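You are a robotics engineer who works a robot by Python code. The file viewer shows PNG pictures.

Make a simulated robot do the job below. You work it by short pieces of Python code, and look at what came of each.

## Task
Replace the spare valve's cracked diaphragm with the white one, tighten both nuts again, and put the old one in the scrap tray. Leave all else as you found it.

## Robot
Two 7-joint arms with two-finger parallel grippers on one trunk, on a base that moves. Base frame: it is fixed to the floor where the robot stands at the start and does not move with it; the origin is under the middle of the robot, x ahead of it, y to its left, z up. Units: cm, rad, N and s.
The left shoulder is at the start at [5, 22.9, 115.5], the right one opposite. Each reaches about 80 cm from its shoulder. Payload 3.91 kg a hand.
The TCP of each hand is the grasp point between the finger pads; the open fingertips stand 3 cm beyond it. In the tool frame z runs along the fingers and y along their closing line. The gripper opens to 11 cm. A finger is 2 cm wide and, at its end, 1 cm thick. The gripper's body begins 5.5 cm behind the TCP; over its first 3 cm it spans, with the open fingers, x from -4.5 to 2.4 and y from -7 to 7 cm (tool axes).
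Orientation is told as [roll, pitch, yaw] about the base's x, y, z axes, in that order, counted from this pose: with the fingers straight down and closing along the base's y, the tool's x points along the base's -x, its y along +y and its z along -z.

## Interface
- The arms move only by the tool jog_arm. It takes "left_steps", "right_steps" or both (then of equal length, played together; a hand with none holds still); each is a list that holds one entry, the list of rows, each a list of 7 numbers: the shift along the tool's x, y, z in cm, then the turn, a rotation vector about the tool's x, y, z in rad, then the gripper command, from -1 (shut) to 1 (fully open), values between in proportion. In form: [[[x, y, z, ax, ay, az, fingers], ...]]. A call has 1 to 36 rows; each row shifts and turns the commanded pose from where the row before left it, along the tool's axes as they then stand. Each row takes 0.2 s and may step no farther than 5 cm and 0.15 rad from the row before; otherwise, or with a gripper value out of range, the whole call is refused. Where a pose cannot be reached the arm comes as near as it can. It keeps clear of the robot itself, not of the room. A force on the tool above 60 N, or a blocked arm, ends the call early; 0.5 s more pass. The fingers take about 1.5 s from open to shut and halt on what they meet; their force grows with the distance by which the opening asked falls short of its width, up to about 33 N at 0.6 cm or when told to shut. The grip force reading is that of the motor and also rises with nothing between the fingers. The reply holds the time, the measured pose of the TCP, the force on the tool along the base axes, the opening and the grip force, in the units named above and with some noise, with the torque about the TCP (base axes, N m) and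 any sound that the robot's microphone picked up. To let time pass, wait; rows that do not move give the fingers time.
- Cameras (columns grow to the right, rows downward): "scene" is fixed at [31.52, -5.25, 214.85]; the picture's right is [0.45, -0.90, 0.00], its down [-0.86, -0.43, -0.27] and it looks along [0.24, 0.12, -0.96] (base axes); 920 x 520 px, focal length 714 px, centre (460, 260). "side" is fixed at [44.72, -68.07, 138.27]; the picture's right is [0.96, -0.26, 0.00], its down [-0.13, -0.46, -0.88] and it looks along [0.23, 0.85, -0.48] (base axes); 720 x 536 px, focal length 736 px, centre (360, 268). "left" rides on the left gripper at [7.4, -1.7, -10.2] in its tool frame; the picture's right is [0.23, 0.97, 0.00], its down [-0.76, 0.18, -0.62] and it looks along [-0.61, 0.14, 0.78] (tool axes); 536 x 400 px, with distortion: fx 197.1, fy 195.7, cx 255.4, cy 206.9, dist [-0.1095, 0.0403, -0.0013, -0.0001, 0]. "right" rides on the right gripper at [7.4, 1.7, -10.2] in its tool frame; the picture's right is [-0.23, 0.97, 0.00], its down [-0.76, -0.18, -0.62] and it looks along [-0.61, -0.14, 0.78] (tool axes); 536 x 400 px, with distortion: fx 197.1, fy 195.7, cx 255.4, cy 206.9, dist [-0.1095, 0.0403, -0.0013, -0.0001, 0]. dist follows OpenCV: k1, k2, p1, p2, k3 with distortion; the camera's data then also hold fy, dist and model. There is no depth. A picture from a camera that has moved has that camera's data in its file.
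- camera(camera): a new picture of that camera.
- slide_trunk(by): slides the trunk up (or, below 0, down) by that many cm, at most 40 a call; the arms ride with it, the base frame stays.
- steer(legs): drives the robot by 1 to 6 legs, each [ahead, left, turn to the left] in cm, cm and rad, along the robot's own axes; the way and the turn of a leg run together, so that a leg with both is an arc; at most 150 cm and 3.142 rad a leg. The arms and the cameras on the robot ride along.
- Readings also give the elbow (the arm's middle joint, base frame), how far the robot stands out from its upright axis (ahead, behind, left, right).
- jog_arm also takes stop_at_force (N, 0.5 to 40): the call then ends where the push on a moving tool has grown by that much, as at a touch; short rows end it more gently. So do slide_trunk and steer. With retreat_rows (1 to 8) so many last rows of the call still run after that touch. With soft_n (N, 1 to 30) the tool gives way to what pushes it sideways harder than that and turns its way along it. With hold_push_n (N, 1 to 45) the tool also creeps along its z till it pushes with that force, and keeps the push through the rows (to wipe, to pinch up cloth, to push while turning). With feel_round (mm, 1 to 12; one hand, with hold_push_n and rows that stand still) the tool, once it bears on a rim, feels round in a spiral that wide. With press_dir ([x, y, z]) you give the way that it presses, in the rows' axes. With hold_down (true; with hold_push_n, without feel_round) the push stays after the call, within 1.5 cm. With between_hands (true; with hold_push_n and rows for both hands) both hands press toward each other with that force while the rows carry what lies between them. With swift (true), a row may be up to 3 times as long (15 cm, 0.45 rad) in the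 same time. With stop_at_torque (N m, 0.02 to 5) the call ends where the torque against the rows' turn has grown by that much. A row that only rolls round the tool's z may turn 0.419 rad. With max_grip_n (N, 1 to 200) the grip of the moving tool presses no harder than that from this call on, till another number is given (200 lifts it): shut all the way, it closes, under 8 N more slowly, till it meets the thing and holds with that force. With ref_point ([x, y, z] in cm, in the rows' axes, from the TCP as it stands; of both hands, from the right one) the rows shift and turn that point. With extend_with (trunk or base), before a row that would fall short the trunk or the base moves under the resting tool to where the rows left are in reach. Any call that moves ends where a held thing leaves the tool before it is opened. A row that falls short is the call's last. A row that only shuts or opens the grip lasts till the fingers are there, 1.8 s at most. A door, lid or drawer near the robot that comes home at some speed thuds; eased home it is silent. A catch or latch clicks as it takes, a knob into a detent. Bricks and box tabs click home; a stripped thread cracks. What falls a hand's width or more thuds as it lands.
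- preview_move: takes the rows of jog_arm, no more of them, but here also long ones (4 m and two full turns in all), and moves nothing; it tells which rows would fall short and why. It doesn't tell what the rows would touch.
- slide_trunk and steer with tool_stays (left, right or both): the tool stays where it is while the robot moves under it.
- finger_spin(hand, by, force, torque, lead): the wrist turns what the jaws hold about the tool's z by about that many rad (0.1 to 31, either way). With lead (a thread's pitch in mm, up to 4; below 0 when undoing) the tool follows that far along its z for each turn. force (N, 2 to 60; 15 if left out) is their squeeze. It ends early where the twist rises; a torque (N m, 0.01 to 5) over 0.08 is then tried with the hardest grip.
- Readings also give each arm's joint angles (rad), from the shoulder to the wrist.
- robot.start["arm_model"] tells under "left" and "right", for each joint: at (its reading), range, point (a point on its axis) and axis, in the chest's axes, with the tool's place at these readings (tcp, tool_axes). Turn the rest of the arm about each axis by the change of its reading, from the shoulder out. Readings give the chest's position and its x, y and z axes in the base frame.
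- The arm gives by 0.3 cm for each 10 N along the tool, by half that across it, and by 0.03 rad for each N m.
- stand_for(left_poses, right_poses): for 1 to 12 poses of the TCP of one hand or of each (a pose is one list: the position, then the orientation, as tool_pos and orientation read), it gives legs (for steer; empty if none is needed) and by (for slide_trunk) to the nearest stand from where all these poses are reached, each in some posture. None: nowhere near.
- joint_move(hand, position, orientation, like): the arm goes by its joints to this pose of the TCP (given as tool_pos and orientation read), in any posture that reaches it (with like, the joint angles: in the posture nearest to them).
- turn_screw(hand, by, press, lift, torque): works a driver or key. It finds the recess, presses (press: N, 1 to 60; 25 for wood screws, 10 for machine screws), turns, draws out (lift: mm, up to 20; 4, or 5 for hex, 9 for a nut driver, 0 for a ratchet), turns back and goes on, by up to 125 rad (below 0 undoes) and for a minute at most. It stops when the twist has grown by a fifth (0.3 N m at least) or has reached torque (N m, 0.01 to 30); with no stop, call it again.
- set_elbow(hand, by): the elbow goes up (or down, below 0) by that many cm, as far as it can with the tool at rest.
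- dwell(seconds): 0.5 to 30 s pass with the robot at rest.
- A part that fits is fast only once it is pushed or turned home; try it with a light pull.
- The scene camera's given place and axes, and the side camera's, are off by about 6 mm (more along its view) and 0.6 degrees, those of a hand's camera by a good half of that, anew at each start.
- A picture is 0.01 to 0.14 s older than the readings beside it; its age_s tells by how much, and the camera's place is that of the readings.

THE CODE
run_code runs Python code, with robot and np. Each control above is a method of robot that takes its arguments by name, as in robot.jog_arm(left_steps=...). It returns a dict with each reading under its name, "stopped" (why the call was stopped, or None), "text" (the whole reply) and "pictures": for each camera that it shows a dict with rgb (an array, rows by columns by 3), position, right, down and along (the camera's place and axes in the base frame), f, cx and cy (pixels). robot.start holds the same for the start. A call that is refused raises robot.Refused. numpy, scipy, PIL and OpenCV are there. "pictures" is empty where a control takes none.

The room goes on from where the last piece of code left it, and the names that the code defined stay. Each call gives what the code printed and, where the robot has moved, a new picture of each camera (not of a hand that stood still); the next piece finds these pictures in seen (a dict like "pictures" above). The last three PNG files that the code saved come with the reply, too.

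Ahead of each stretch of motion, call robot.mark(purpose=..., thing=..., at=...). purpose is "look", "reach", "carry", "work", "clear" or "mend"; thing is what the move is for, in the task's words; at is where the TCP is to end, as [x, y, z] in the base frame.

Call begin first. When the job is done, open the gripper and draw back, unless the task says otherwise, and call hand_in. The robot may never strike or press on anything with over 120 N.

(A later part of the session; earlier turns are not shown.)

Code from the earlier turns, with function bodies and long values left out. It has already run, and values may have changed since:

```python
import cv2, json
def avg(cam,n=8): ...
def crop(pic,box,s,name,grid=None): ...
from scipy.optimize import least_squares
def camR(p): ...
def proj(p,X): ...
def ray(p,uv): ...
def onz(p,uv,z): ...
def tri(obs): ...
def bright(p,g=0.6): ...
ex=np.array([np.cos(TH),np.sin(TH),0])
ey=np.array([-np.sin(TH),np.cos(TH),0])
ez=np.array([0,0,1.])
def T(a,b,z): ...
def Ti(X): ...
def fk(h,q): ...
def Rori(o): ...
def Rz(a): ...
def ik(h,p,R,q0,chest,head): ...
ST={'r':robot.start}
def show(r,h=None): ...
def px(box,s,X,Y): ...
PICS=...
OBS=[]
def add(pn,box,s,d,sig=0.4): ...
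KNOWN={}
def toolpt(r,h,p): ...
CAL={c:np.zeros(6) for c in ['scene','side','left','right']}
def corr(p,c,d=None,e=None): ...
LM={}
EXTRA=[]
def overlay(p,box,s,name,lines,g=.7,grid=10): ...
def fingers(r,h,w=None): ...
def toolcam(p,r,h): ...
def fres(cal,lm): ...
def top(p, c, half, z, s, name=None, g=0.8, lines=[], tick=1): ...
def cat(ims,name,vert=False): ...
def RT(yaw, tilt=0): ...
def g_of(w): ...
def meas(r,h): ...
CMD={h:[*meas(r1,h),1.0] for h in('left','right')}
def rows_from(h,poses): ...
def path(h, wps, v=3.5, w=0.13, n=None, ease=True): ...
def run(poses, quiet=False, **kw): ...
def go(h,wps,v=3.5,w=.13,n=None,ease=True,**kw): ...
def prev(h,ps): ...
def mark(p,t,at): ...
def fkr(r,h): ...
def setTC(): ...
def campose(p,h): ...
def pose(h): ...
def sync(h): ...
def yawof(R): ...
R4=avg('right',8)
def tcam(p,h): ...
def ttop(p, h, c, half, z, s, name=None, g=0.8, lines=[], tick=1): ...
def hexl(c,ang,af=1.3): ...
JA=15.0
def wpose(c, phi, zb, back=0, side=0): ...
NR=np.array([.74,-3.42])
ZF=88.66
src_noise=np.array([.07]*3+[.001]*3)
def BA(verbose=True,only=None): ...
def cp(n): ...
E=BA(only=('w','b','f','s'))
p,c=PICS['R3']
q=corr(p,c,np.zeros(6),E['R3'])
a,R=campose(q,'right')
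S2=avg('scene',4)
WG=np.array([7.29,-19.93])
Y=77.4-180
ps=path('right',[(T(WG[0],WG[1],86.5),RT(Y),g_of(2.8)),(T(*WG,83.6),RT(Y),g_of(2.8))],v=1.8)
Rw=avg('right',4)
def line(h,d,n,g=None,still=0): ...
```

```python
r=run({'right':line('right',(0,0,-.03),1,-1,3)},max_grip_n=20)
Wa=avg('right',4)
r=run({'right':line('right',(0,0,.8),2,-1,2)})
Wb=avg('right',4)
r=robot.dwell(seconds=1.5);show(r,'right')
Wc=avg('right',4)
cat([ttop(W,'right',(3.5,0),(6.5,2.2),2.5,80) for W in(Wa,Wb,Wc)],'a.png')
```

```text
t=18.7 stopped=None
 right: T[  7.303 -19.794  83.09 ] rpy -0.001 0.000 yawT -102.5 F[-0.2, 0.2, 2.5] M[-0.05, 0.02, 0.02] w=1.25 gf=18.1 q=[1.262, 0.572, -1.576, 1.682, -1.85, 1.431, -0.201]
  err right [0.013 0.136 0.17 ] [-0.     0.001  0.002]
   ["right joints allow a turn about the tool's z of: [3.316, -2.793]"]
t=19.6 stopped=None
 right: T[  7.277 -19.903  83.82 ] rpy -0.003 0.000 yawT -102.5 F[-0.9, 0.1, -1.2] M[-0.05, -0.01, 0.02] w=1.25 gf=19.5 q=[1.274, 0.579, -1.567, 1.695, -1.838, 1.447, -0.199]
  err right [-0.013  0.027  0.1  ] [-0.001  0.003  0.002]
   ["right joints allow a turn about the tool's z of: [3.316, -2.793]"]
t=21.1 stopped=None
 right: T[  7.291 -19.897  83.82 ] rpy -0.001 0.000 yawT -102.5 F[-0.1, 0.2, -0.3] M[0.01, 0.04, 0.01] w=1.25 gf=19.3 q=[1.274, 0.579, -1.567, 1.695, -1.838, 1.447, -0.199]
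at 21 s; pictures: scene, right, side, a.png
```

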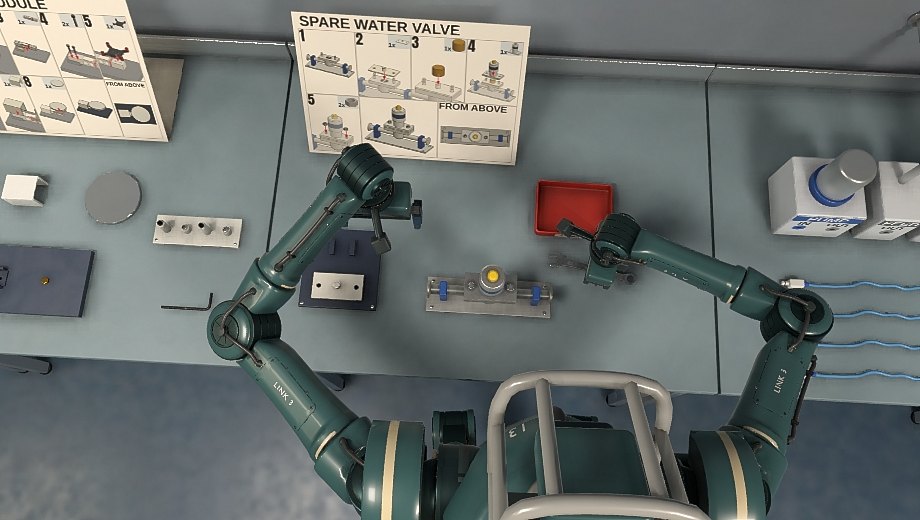

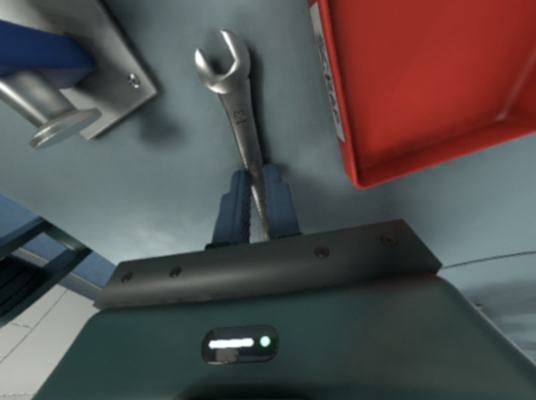

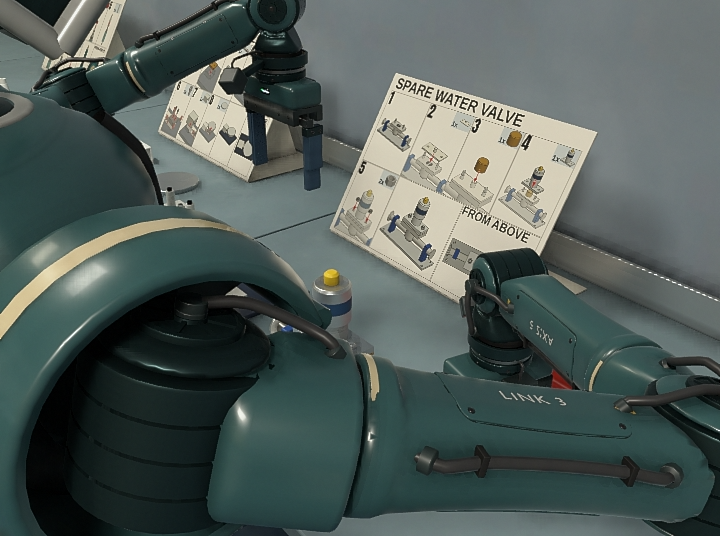

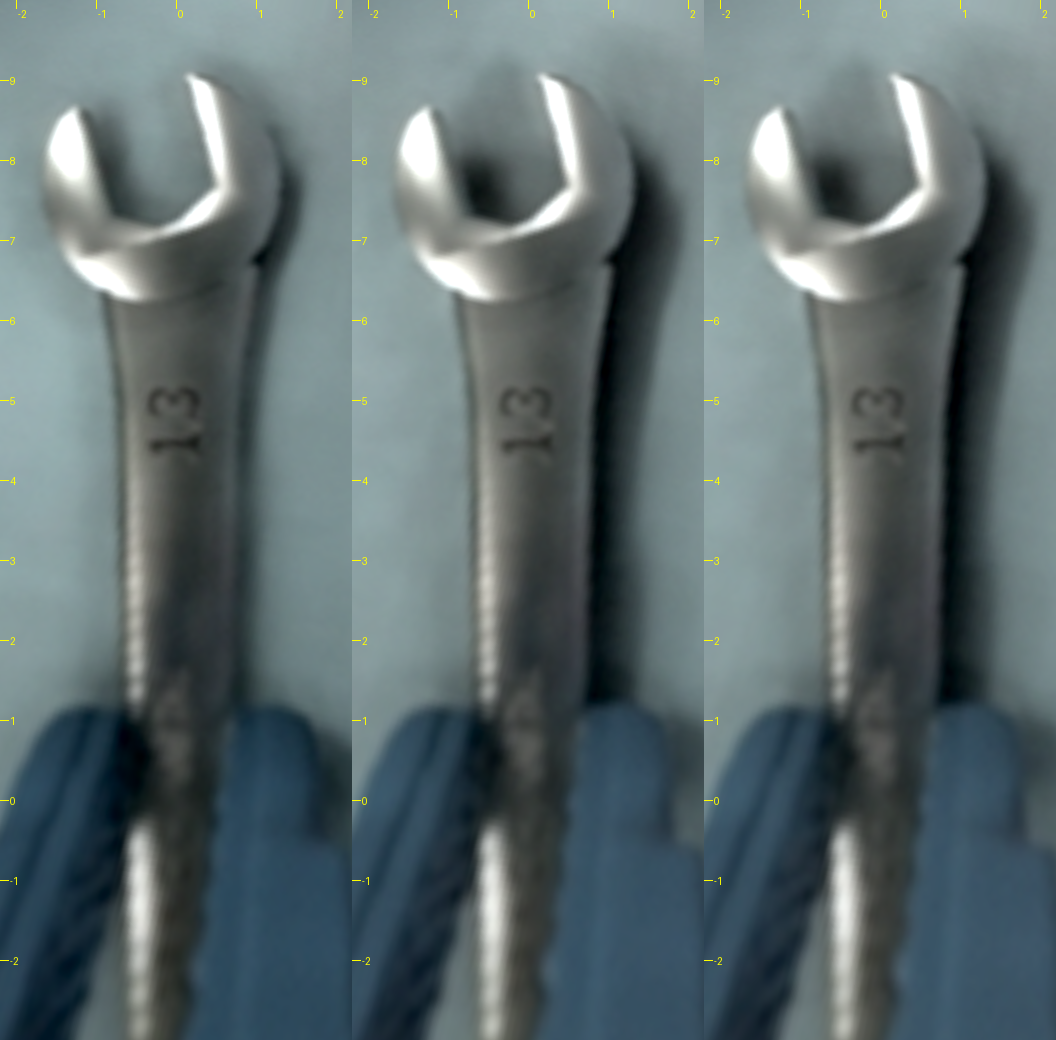

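```python
def gray(p): return cv2.cvtColor(p['rgb'],cv2.COLOR_RGB2GRAY).astype(np.float32)
def shift(p,q,box):
    a=gray(p);b=gray(q);a=a-cv2.GaussianBlur(a,(0,0),3);b=b-cv2.GaussianBlur(b,(0,0),3)
    t=a[box[1]:box[3],box[0]:box[2]];W=np.array([[1,0,box[0]],[0,1,box[1]]],np.float32)
    cc,W=cv2.findTransformECC(t,b,W,cv2.MOTION_TRANSLATION,(3,100,1e-6),None,1);return np.round([W[0,2]-box[0],W[1,2]-box[1],cc],2)
for bx in[(230,105,250,128),(192,45,212,80),(220,26,240,60),(248,150,260,200)]:
    print(bx,shift(Wa,Wb,bx),shift(Wb,Wc,bx))
cat([ttop(R4,'right',(3.5+.7,0),(6.5,2.2),2.5,80),ttop(Wc,'right',(3.5,0),(6.5,2.2),2.5,80),ttop(Wc,'right',(8,0),(2,2),2.5,200,tick=.5)],'a.png')
```

```text
(230, 105, 250, 128) [-0.07  0.01  0.97] [-0.   -0.    0.99]
(192, 45, 212, 80) [-0.11 -0.02  0.99] [-0.01  0.03  1.  ]
(220, 26, 240, 60) [0.01 0.12 1.  ] [-0.03  0.04  1.  ]
(248, 150, 260, 200) [-0.01  0.01  0.99] [0.02 0.02 1.  ]
at 21 s; pictures: a.png
```

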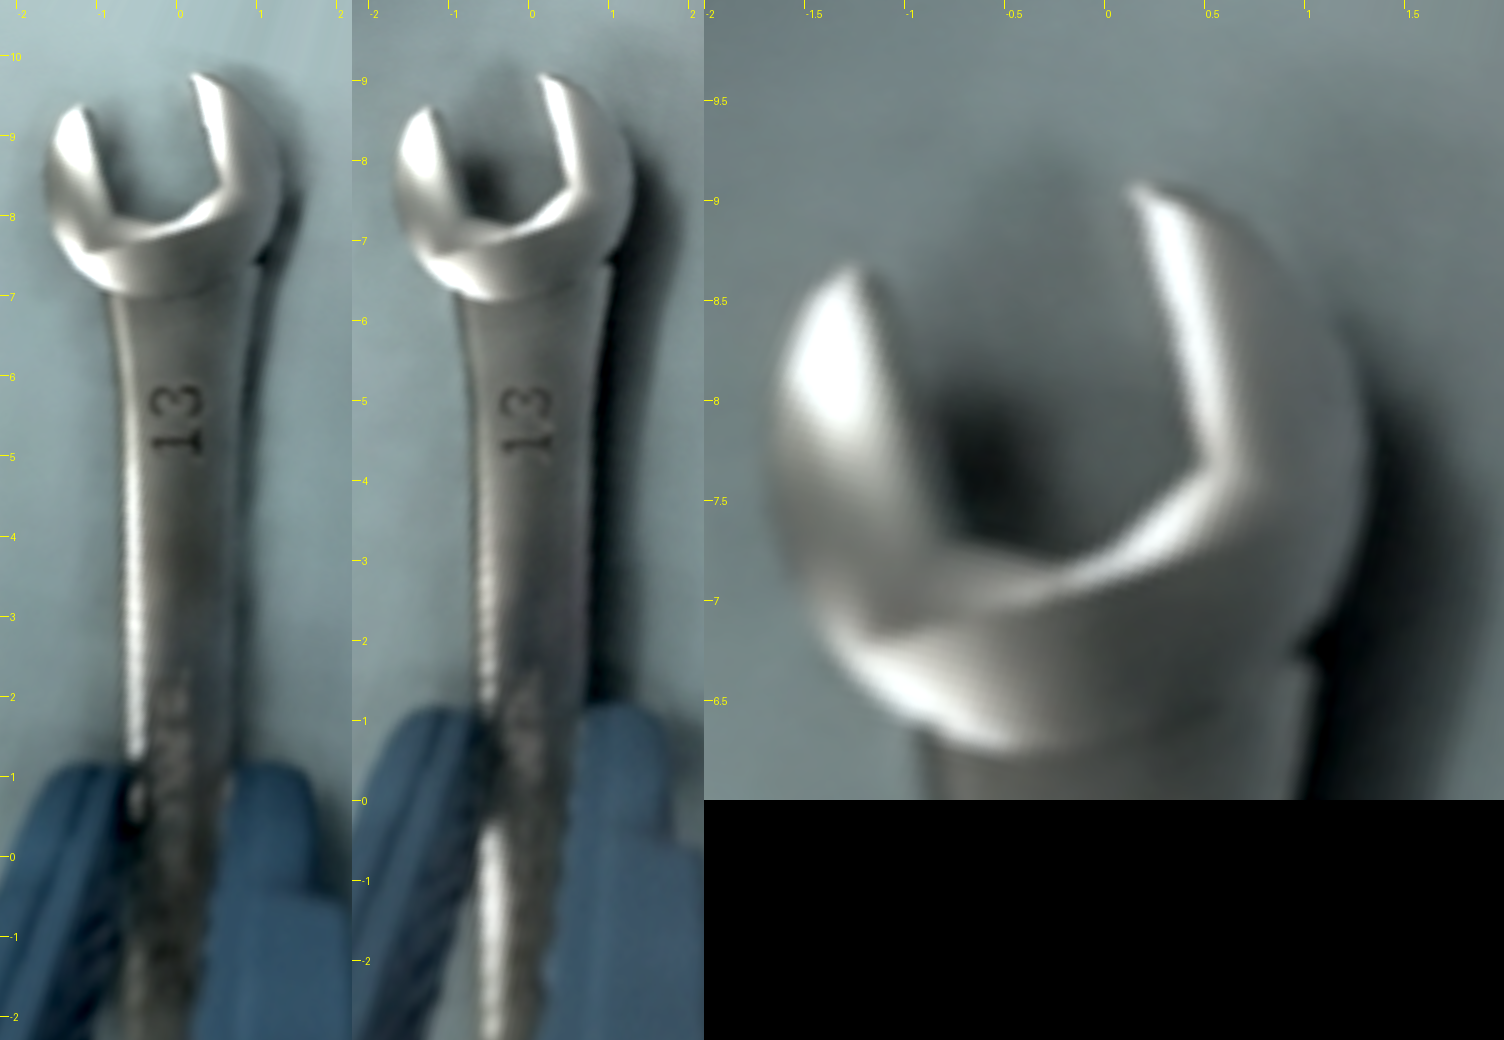

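```python
J=np.array([7.99,-0.30,3.0])
pe,Re=wpose(NR,62,ZF+1.4,.4,-2.8);print(Ti(pe))
mark('carry','wrench to the right nut',pe)
ps=path('right',[(T(6.6,-19,90),RT(-106),-1),(T(3,-15,93),RT(-119),-1),(pe,Re,-1)],v=1.8,w=.08)
r=run({'right':ps});print(Ti(pose('right')[0]))
R6=avg('right',8);PICS['R6']=(R6,'right')
print([shift(Wc,R6,bx) for bx in[(230,105,250,128)]])
top(corr(R6,'right'),(.7,-3.4),(3.2,3.2),ZF+.65,150,'a.png')
crop(bright(R6,.8),(40,0,280,170),5,'b.png',10)
```

```text
[ -2.205 -11.136  93.06 ]
t=24.2 stopped=None
 right: T[ -2.196 -11.094  93.15 ] rpy 0.003 0.000 yawT -133.2 F[-0.6, -0.2, -1.2] M[0.03, 0.0, 0.0] w=1.25 gf=19.4 q=[1.4, 0.396, -1.482, 1.979, -1.709, 1.655, 0.777]
  err right [0.009 0.041 0.09 ] [-0.001 -0.003 -0.003]
   ["right joints allow a turn about the tool's z of: [2.269, -3.665]"]
[ -2.118 -11.216  93.214]
[array([-0.03, -0.13,  0.87])]
at 24 s; pictures: scene, right, side, a.png, b.png
```

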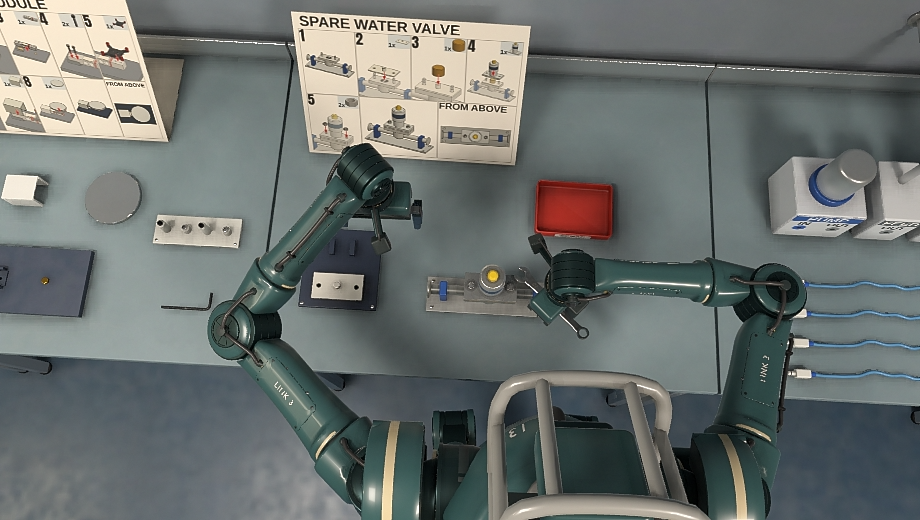

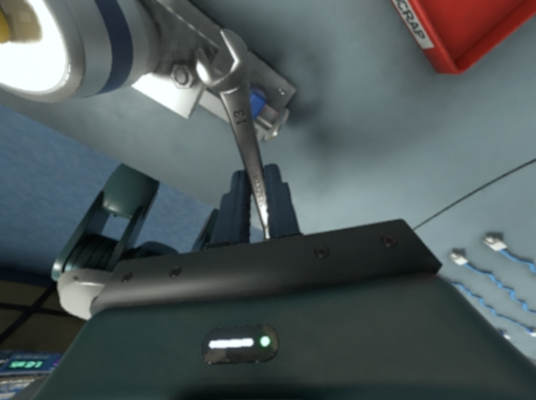

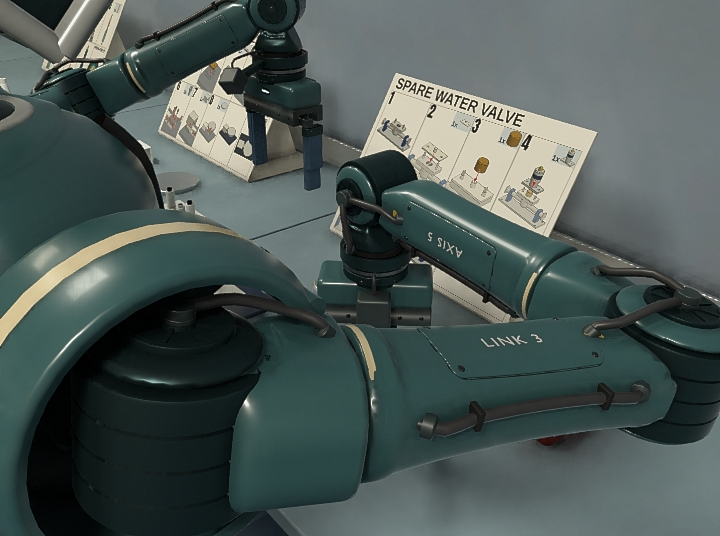

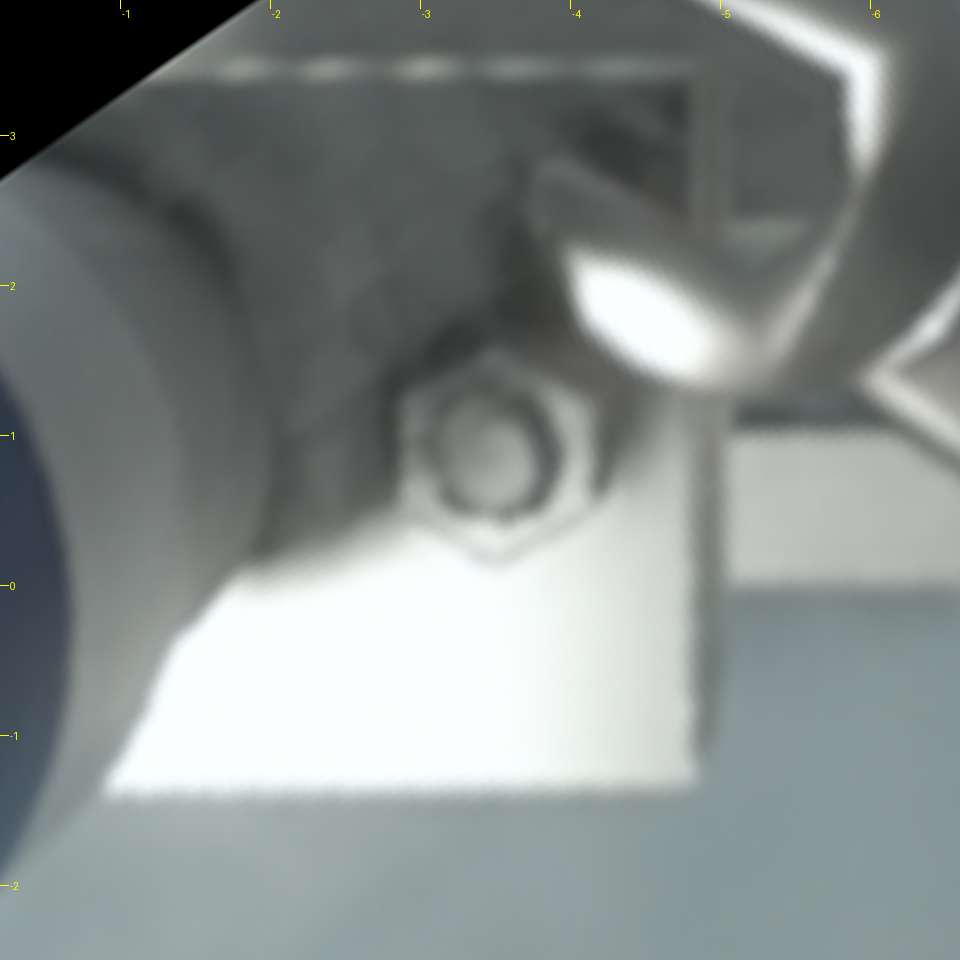

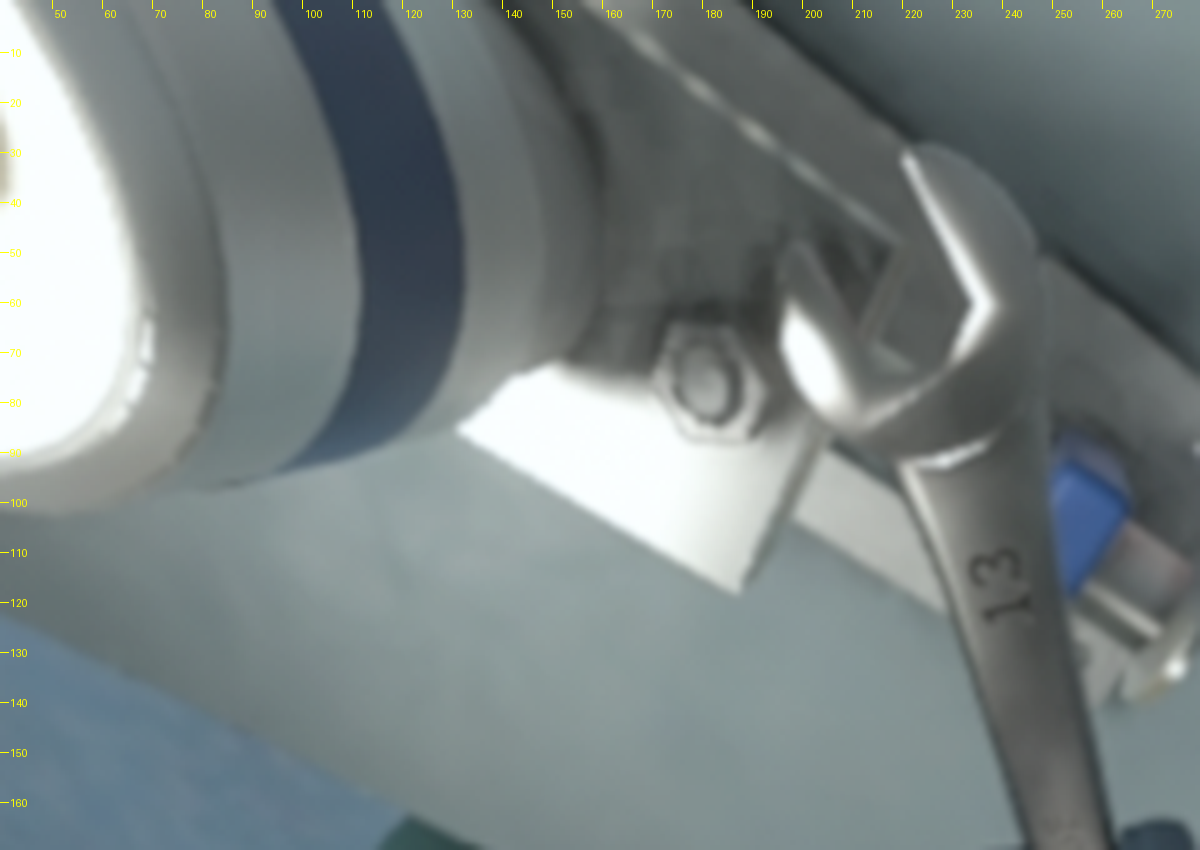

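```python
add('R6',(40,0),5,dict(sR=(703,380),fNR=(741,595),fFR=(903,243)),.5)
def w3(L,z): return [T(q[0],q[1],z) for q in L]
def rect(c,a,b): return [(c[0]+i*a,c[1]+j*b) for i,j in[(1,1),(1,-1),(-1,-1),(-1,1),(1,1)]]
def circ(c,r_): return [(c[0]+r_*np.cos(t),c[1]+r_*np.sin(t)) for t in np.linspace(0,2*np.pi,25)]
E=BA(only=('f','s','y'))
overlay(cp('R6'),(140,30,320,150),8,'a.png',[w3(hexl(NR,0),ZF+.65),[LM['bFR']],[LM['hFR']],[LM['sR']],[LM['fNR']],[LM['fFR']],w3(circ((.75,.15),1.95),ZF)],g=.9)
```

```text
scene [-0.347 -0.516 -0.061  0.     0.001 -0.007] +- [0.372 0.405 0.216 0.003 0.003 0.002]
side [-0.16   0.155  0.236 -0.002  0.009 -0.003] +- [0.15  0.128 0.111 0.002 0.002 0.002]
left [ 0.051  0.034 -0.352 -0.001 -0.001 -0.003] +- [0.05  0.059 0.084 0.003 0.002 0.002]
right [-0.128 -0.023 -0.159 -0.003  0.003 -0.004] +- [0.04  0.052 0.076 0.003 0.002 0.002]
fFR [ 3.301 -4.653 88.594] [0.048 0.064 0.094]
fNL [-1.71   4.846 88.702] [0.058 0.097 0.1  ]
fNR [-1.656 -4.711 88.702] [0.046 0.059 0.08 ]
sL [ 0.773  3.682 89.257] [0.071 0.078 0.189]
sR [ 0.785 -3.381 89.425] [0.044 0.063 0.083]
yel [ 0.744  0.194 97.315] [0.048 0.065 0.076]
rms 0.39191104840780594 [('D0', 'k4', array([ 0.8, -0.2])), ('L0', 'yel', array([-0.3,  1.1])), ('R1', 'wj2', array([0.5, 1.4])), ('D1', 'k5', array([-1.,  0.]))]
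at 24 s; pictures: a.png
```

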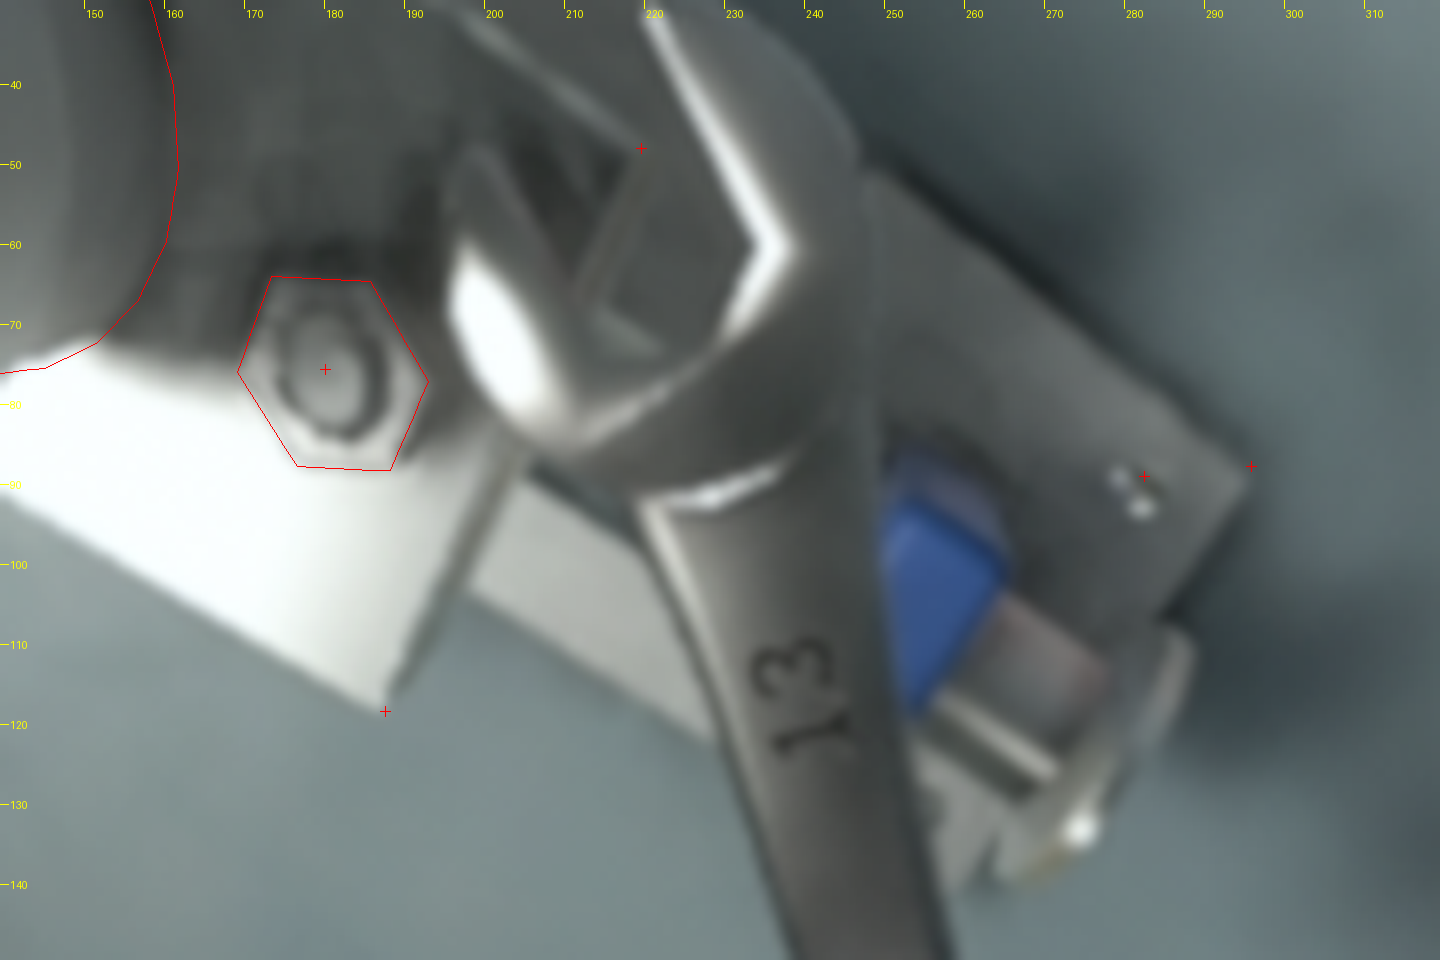

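```python
NR=np.array([.76,-3.40])
pe,Re=wpose(NR,60,ZF+.15,1.7,0)
mark('reach','right nut, with the wrench',wpose(NR,60,ZF+.1)[0])
ps=path('right',[(*wpose(NR,60,ZF+1.1,1.9,-.4),-1),(pe,Re,-1)],v=.9,w=.08)
r=run({'right':ps+[ps[-1]]*2});print(Ti(pose('right')[0]))
R7=avg('right',8);PICS['R7']=(R7,'right')
def jawl():
    d=np.array([np.cos(np.radians(JA)),-np.sin(np.radians(JA))]);n=np.array([-d[1],d[0]]);c=J[:2]
    return [([c+.68*n-.4*d,c+.68*n+3*d],(0,255,0)),([c-.68*n-.4*d,c-.68*n+3*d],(0,255,0)),(hexl(c,-JA),(0,255,255))]
ttop(R7,'right',(8.6,-.3),(2.2,2.6),2.5,200,'a.png',lines=jawl(),tick=.5)
top(corr(R7,'right'),(.7,-3.4),(3.2,3.2),ZF+.65,150,'b.png',lines=[hexl(NR,0)])
```

```text
t=26.0 stopped=None
 right: T[ -5.607 -10.462  91.87 ] rpy 0.003 -0.002 yawT -135.0 F[0.0, -0.5, -0.2] M[0.0, 0.02, 0.0] w=1.25 gf=18.5 q=[1.349, 0.379, -1.527, 2.07, -1.772, 1.637, 0.918]
  err right [-0.079  0.272  0.06 ] [-0.003 -0.002  0.   ]
   ["right joints allow a turn about the tool's z of: [2.094, -3.84]"]
[ -5.487 -10.806  91.785]
at 26 s; pictures: scene, right, side, a.png, b.png
```

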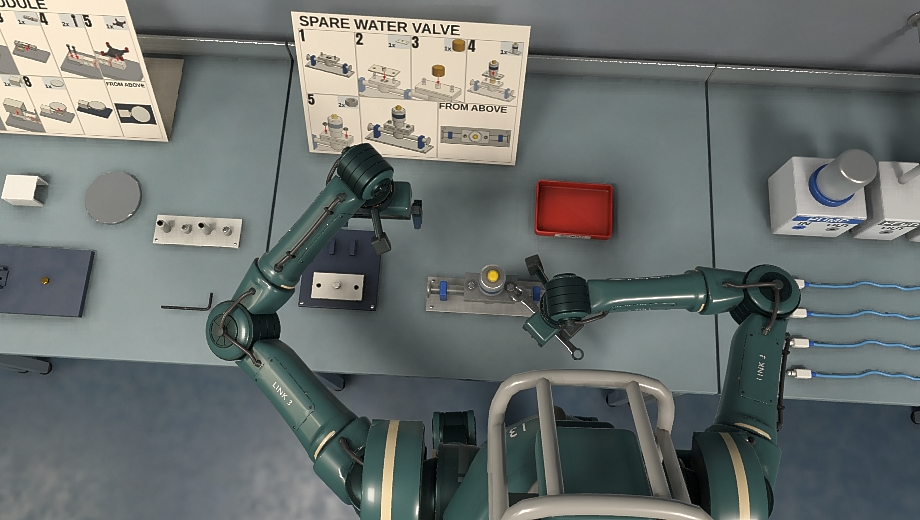

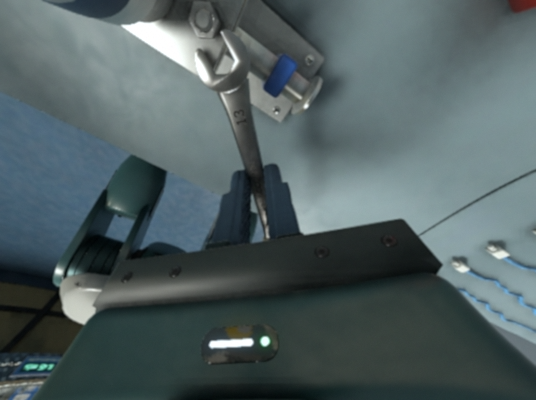

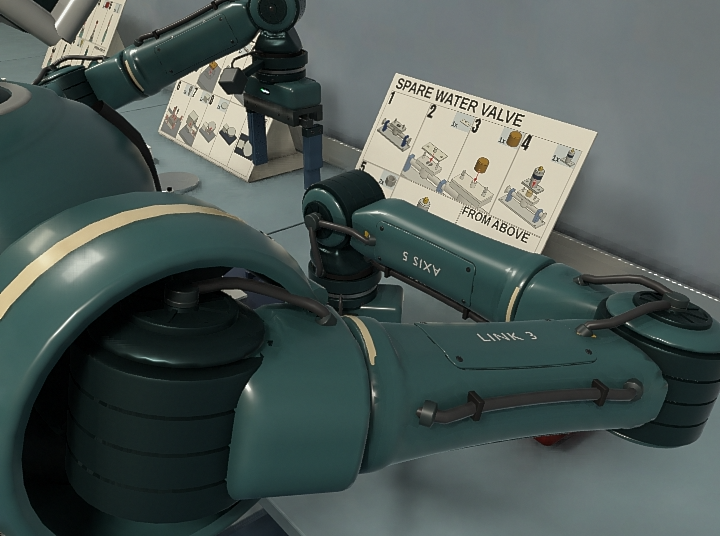

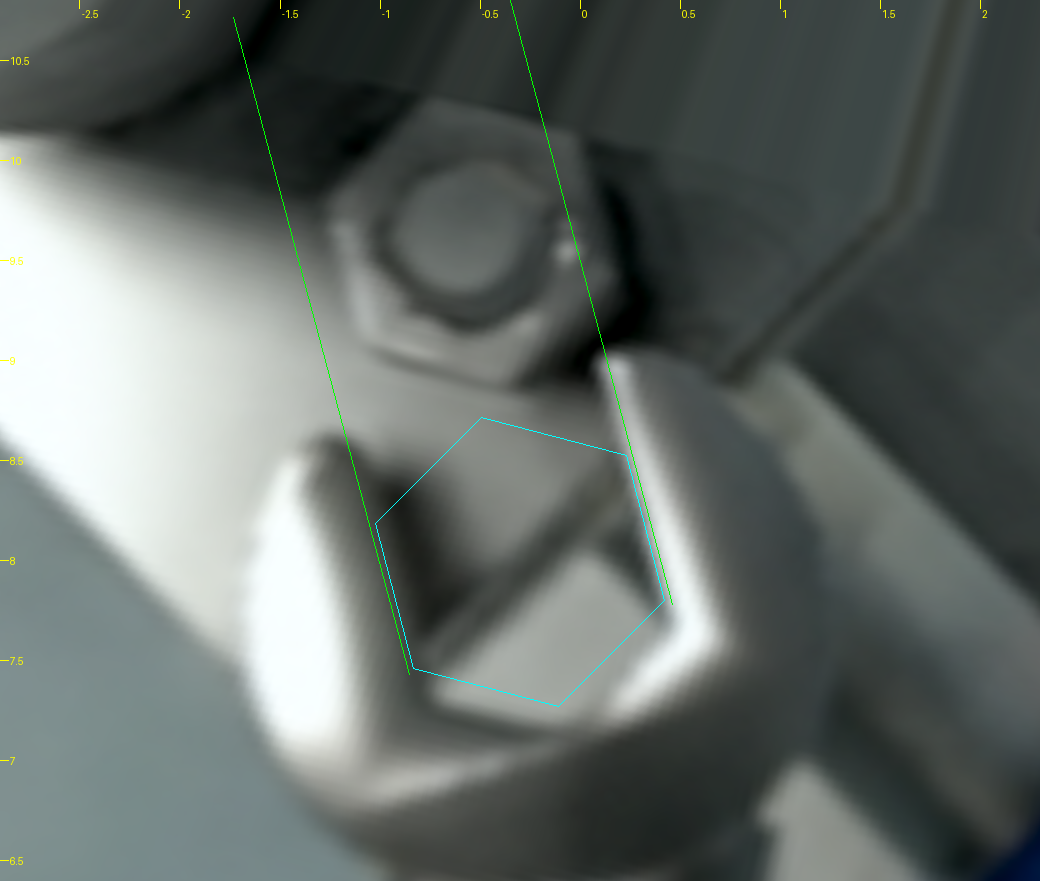

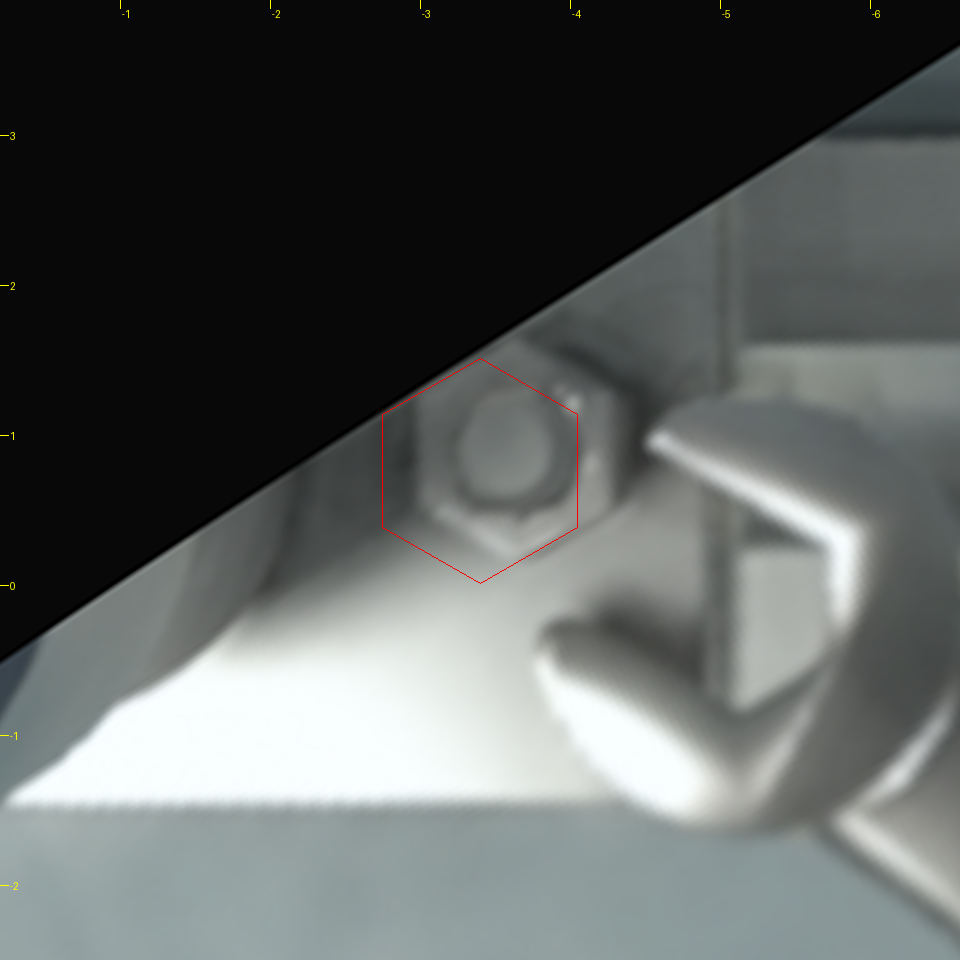

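```python
J=np.array([7.95,-0.35,3.0])
def tmove(h,pts,g=None):
    p,R,g0=CMD[h];return [(p+R@np.array(q,float),R,g0 if g is None else g) for q in pts]
dj=np.array([np.cos(np.radians(JA)),-np.sin(np.radians(JA)),0]);nj=np.array([-dj[1],dj[0],0]);zz=np.array([0,0,1.])
def insert(nut,dz=0,extra=0.0):
    d=np.r_[np.array(nut)-J[:2],0];a=d@dj+extra;b=d@nj;print('along',a,'side',b)
    n=int(np.ceil(a/.22))
    pts=[b*nj+dz*zz+.05*dj]+[b*nj+dz*zz+a*dj*(i+1)/n for i in range(n)]
    ps=tmove('right',pts);r=run({'right':ps+[ps[-1]]*2},stop_at_force=6)
    W=avg('right',6);ttop(W,'right',(8.2,-.3),(2.2,2.6),2.5,200,'a.png',lines=jawl()[2:],tick=.5);return r,W
r,W=insert((9.58,-.56),.06)
```

```text
along 1.6288110963227107 side 0.21903061999640439
t=27.6 stopped=stopped in row 5 (right hand): the force on the tool changed by as much as was asked; the commanded pose now lies on the row's line, as far along as the tool got
 right: T[ -5.049 -10.584  91.71 ] rpy 0.001 -0.010 yawT -134.6 F[-2.2, -2.5, -0.3] M[-0.03, 0.03, 0.1] w=1.25 gf=19.7 q=[1.351, 0.375, -1.527, 2.047, -1.765, 1.637, 0.892]
  err right [-0.526 -1.151 -0.04 ] [-0.01   0.003  0.007]
   ["right joints allow a turn about the tool's z of: [2.094, -3.84]", "stopped in row 5 (right hand): the force on the tool changed by as much as was asked; the commanded pose now lies on the row's line, as far along as the tool got"]
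at 28 s; pictures: scene, right, side, a.png
```

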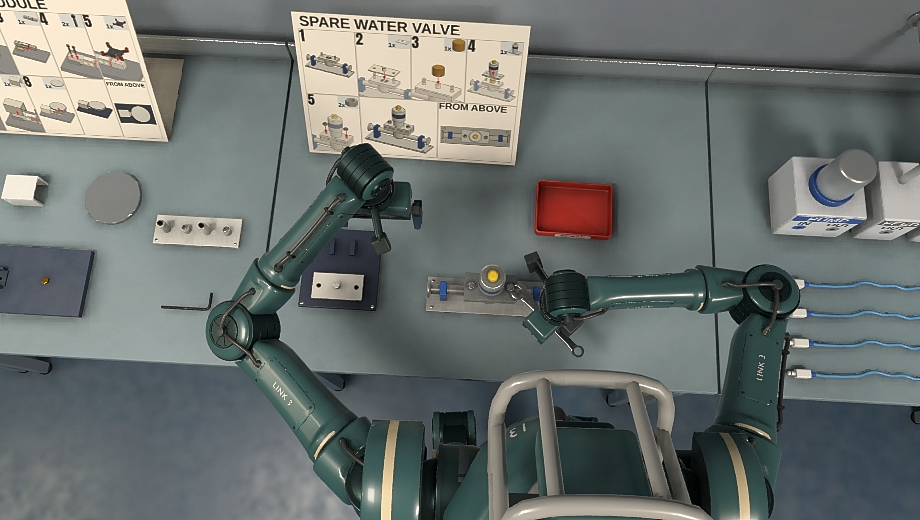

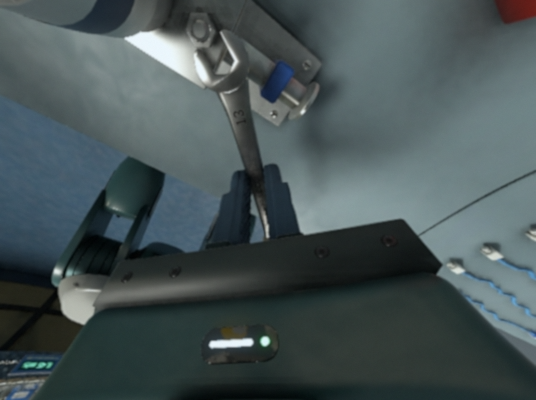

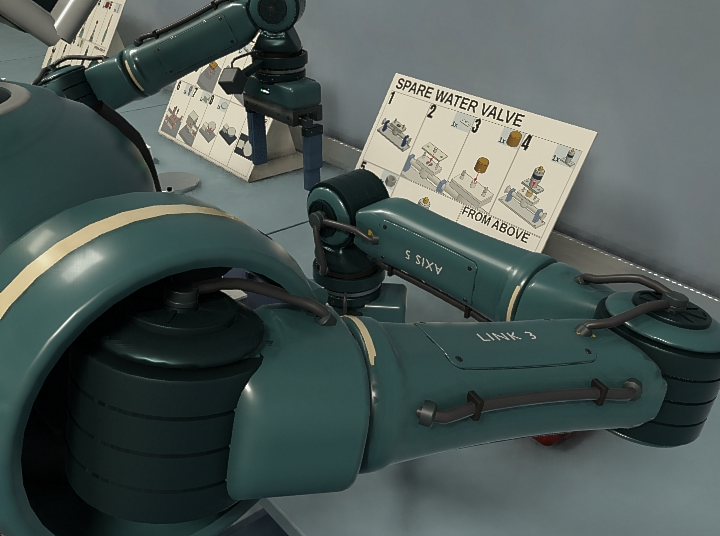

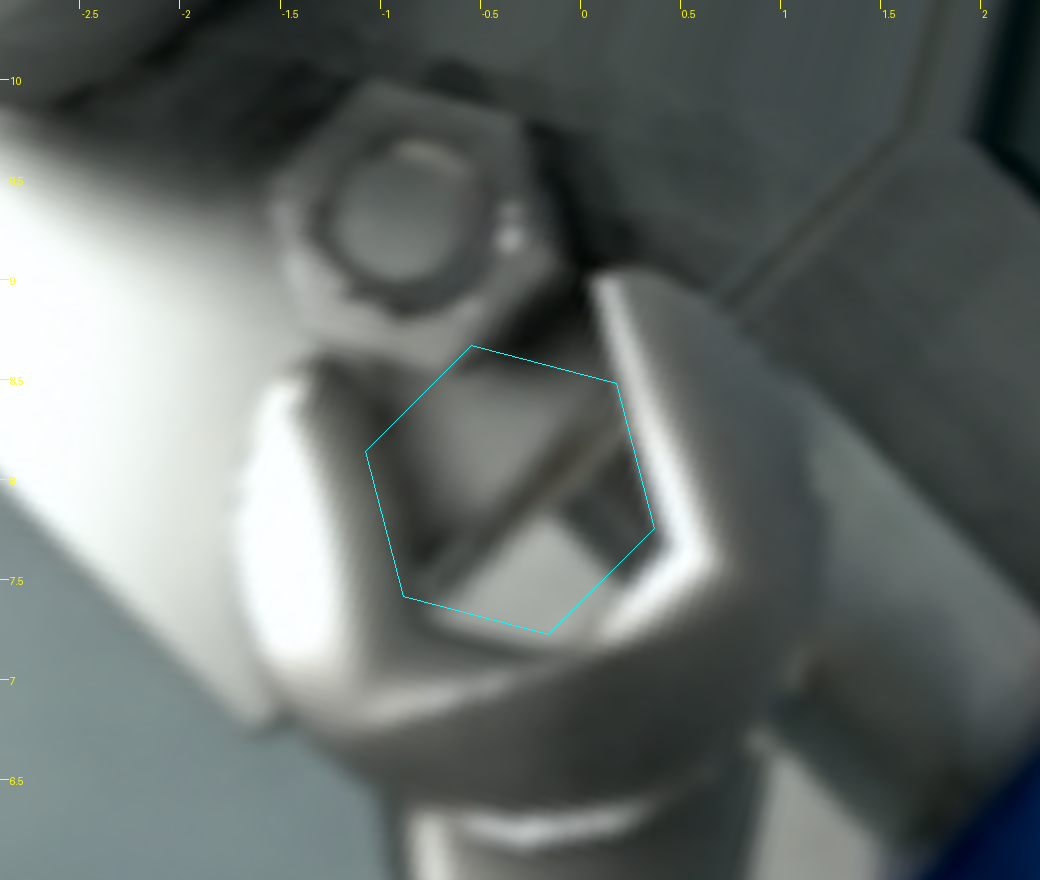

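```python
CMD['right'][1]=RT(60-195)
pts=[-.14*nj-.08*dj,-.14*nj-.05*dj]+[-.14*nj+dj*1.42*(i+1)/7 for i in range(7)]
ps=tmove('right',pts);r=run({'right':ps+[ps[-1]]*2},stop_at_force=7)
W=avg('right',6);ttop(W,'right',(8.2,-.3),(2.2,2.6),2.5,200,'a.png',lines=jawl()[2:],tick=.5)
```

```text
t=29.9 stopped=None
 right: T[-4.603 -9.132 91.55 ] rpy 0.003 0.003 yawT -135.1 F[-1.1, -2.7, 0.1] M[-0.04, 0.01, -0.03] w=1.25 gf=19.2 q=[1.351, 0.335, -1.525, 2.005, -1.775, 1.632, 0.901]
  err right [-0.143  0.153 -0.16 ] [ 0.002 -0.004 -0.002]
   ["right joints allow a turn about the tool's z of: [2.094, -3.84]"]
at 30 s; pictures: scene, right, side, a.png
```

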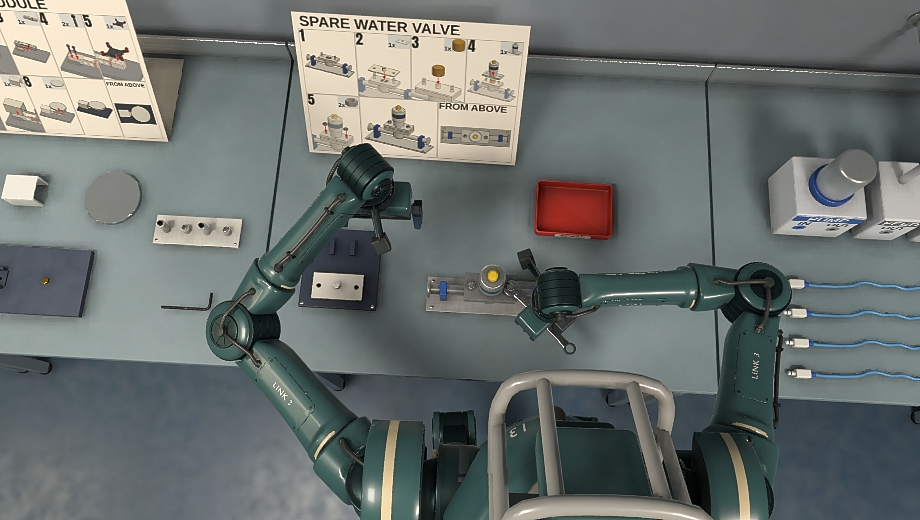

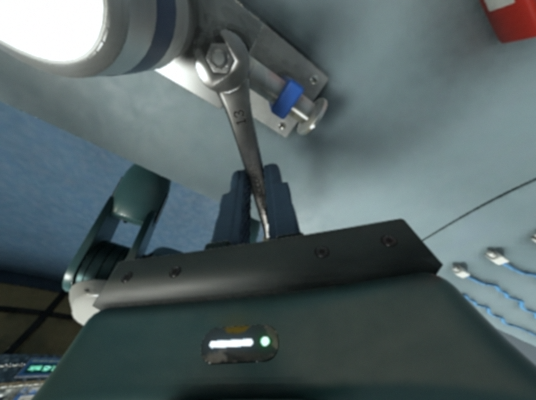

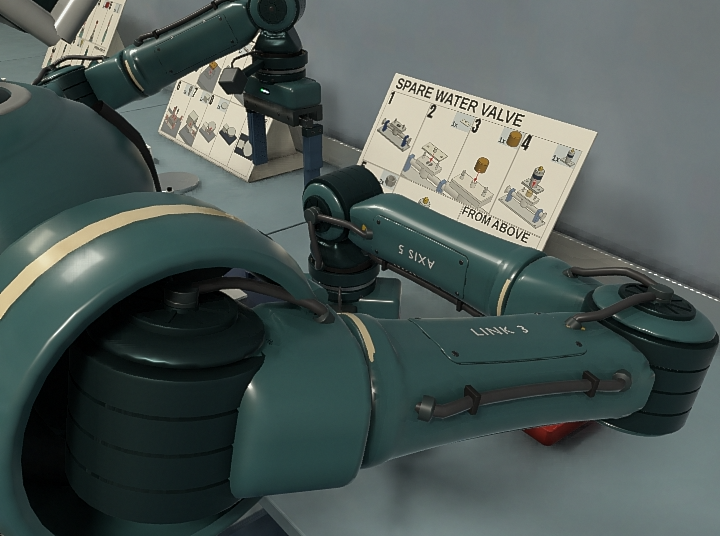

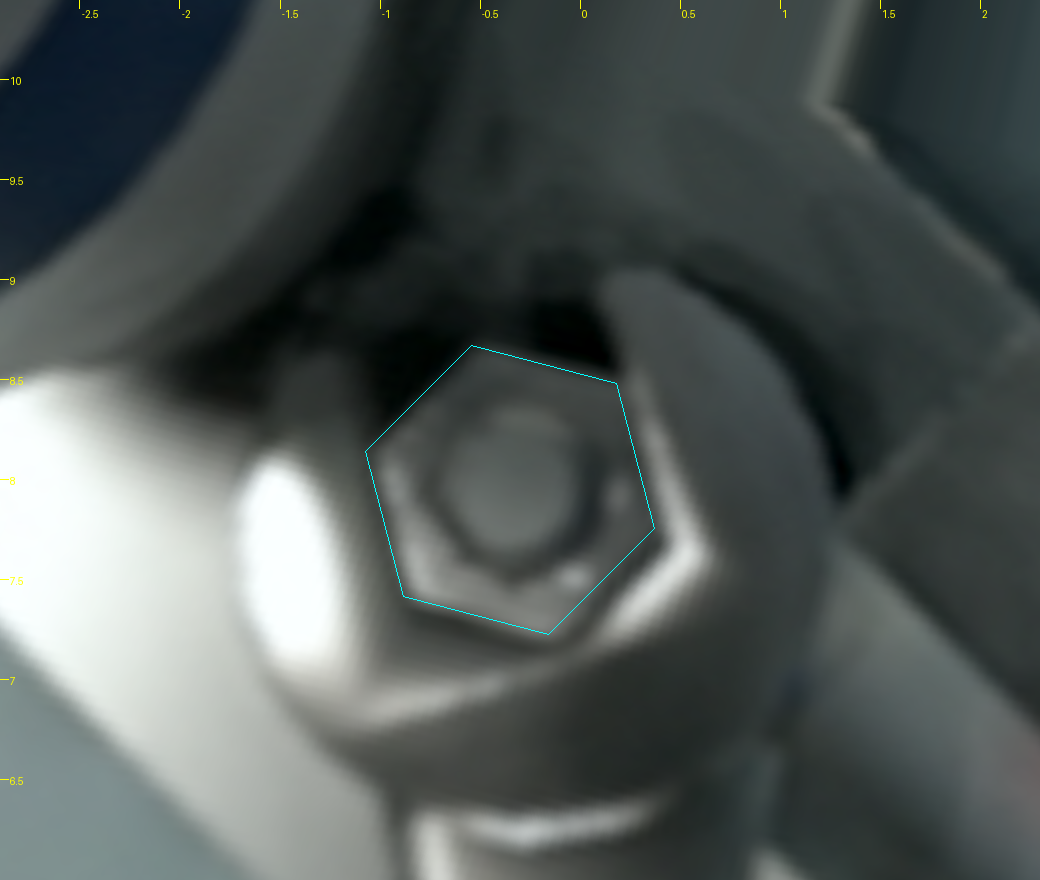

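```python
def nut_torque(r,c):
    p=np.array(r['right_tool_pos']);F=np.array(r['right_force']);M=np.array(r['right_torque'])
    return float(M[2]+np.cross((T(c[0],c[1],0)-p)*-0.01,F)[2])
def wfor(r):
    p,R=meas(r,'right');return R.T@np.array(r['right_force'])
PIV={}
def setpivot(relax=0):
    p,R,g=CMD['right'];p=p-relax*(R@dj);PIV.update(c=p+R@J,p=p,R=R,a=0.)
def turnpose(a,lag=0,dz=0):
    return (PIV['c']+Rz(np.radians(a))@(PIV['p']-PIV['c'])+dz*ez,Rz(np.radians(a-lag))@PIV['R'],-1)
def turn(a1,c,lag=0,step=4,still=2,dz=0,**kw):
    a0=PIV['a'];n=max(1,int(np.ceil(abs(a1-a0)/step)));l0=PIV.get('lag',0)
    ps=[turnpose(a0+(a1-a0)*(i+1)/n,l0+(lag-l0)*(i+1)/n,dz) for i in range(n)]
    r=run({'right':ps+[ps[-1]]*still},quiet=True,**kw);PIV['a']=a1;PIV['lag']=lag
    print(f"a={a1:.1f} phi={(yawof(meas(r,'right')[1])+195+180)%360-180:.1f} T={nut_torque(r,c):.2f} Mz={r['right_torque'][2]} Ftool={wfor(r).round(1)} w={r['right_grip_width']} z={r['right_tool_pos'][2]}",r['stopped'] or '',[l for l in r['text'].split('\n') if 'heard' in l])
    return r
mark('work','right nut: loosen with the wrench',CMD['right'][0])
setpivot(0.02);PIV['lag']=0
for a in(3,5.5,8,10.5):
    r=turn(a,NR,lag=min(a*.2,1.5),dz=.04)
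    if r['stopped'] or abs(nut_torque(r,NR))>1.8 or r['right_grip_width']>1.45: break
W=avg('right',6);ttop(W,'right',(5.2,-.3),(5.2,2.6),2.5,100,'a.png',lines=jawl()[2:],tick=1)
```

```text
a=3.0 phi=62.4 T=0.04 Mz=0.02 Ftool=[-2.6  0.4  1.5] w=1.25 z=91.68  []
a=5.5 phi=64.6 T=-0.01 Mz=0.03 Ftool=[-2.8 -0.4  0.3] w=1.25 z=91.84  []
a=8.0 phi=67.0 T=0.00 Mz=0.11 Ftool=[-3.4 -1.2 -0.3] w=1.25 z=91.78  []
a=10.5 phi=69.1 T=-0.02 Mz=0.1 Ftool=[-4.3 -1.3  0.1] w=1.25 z=91.91  []
at 33 s; pictures: scene, right, side, a.png
```

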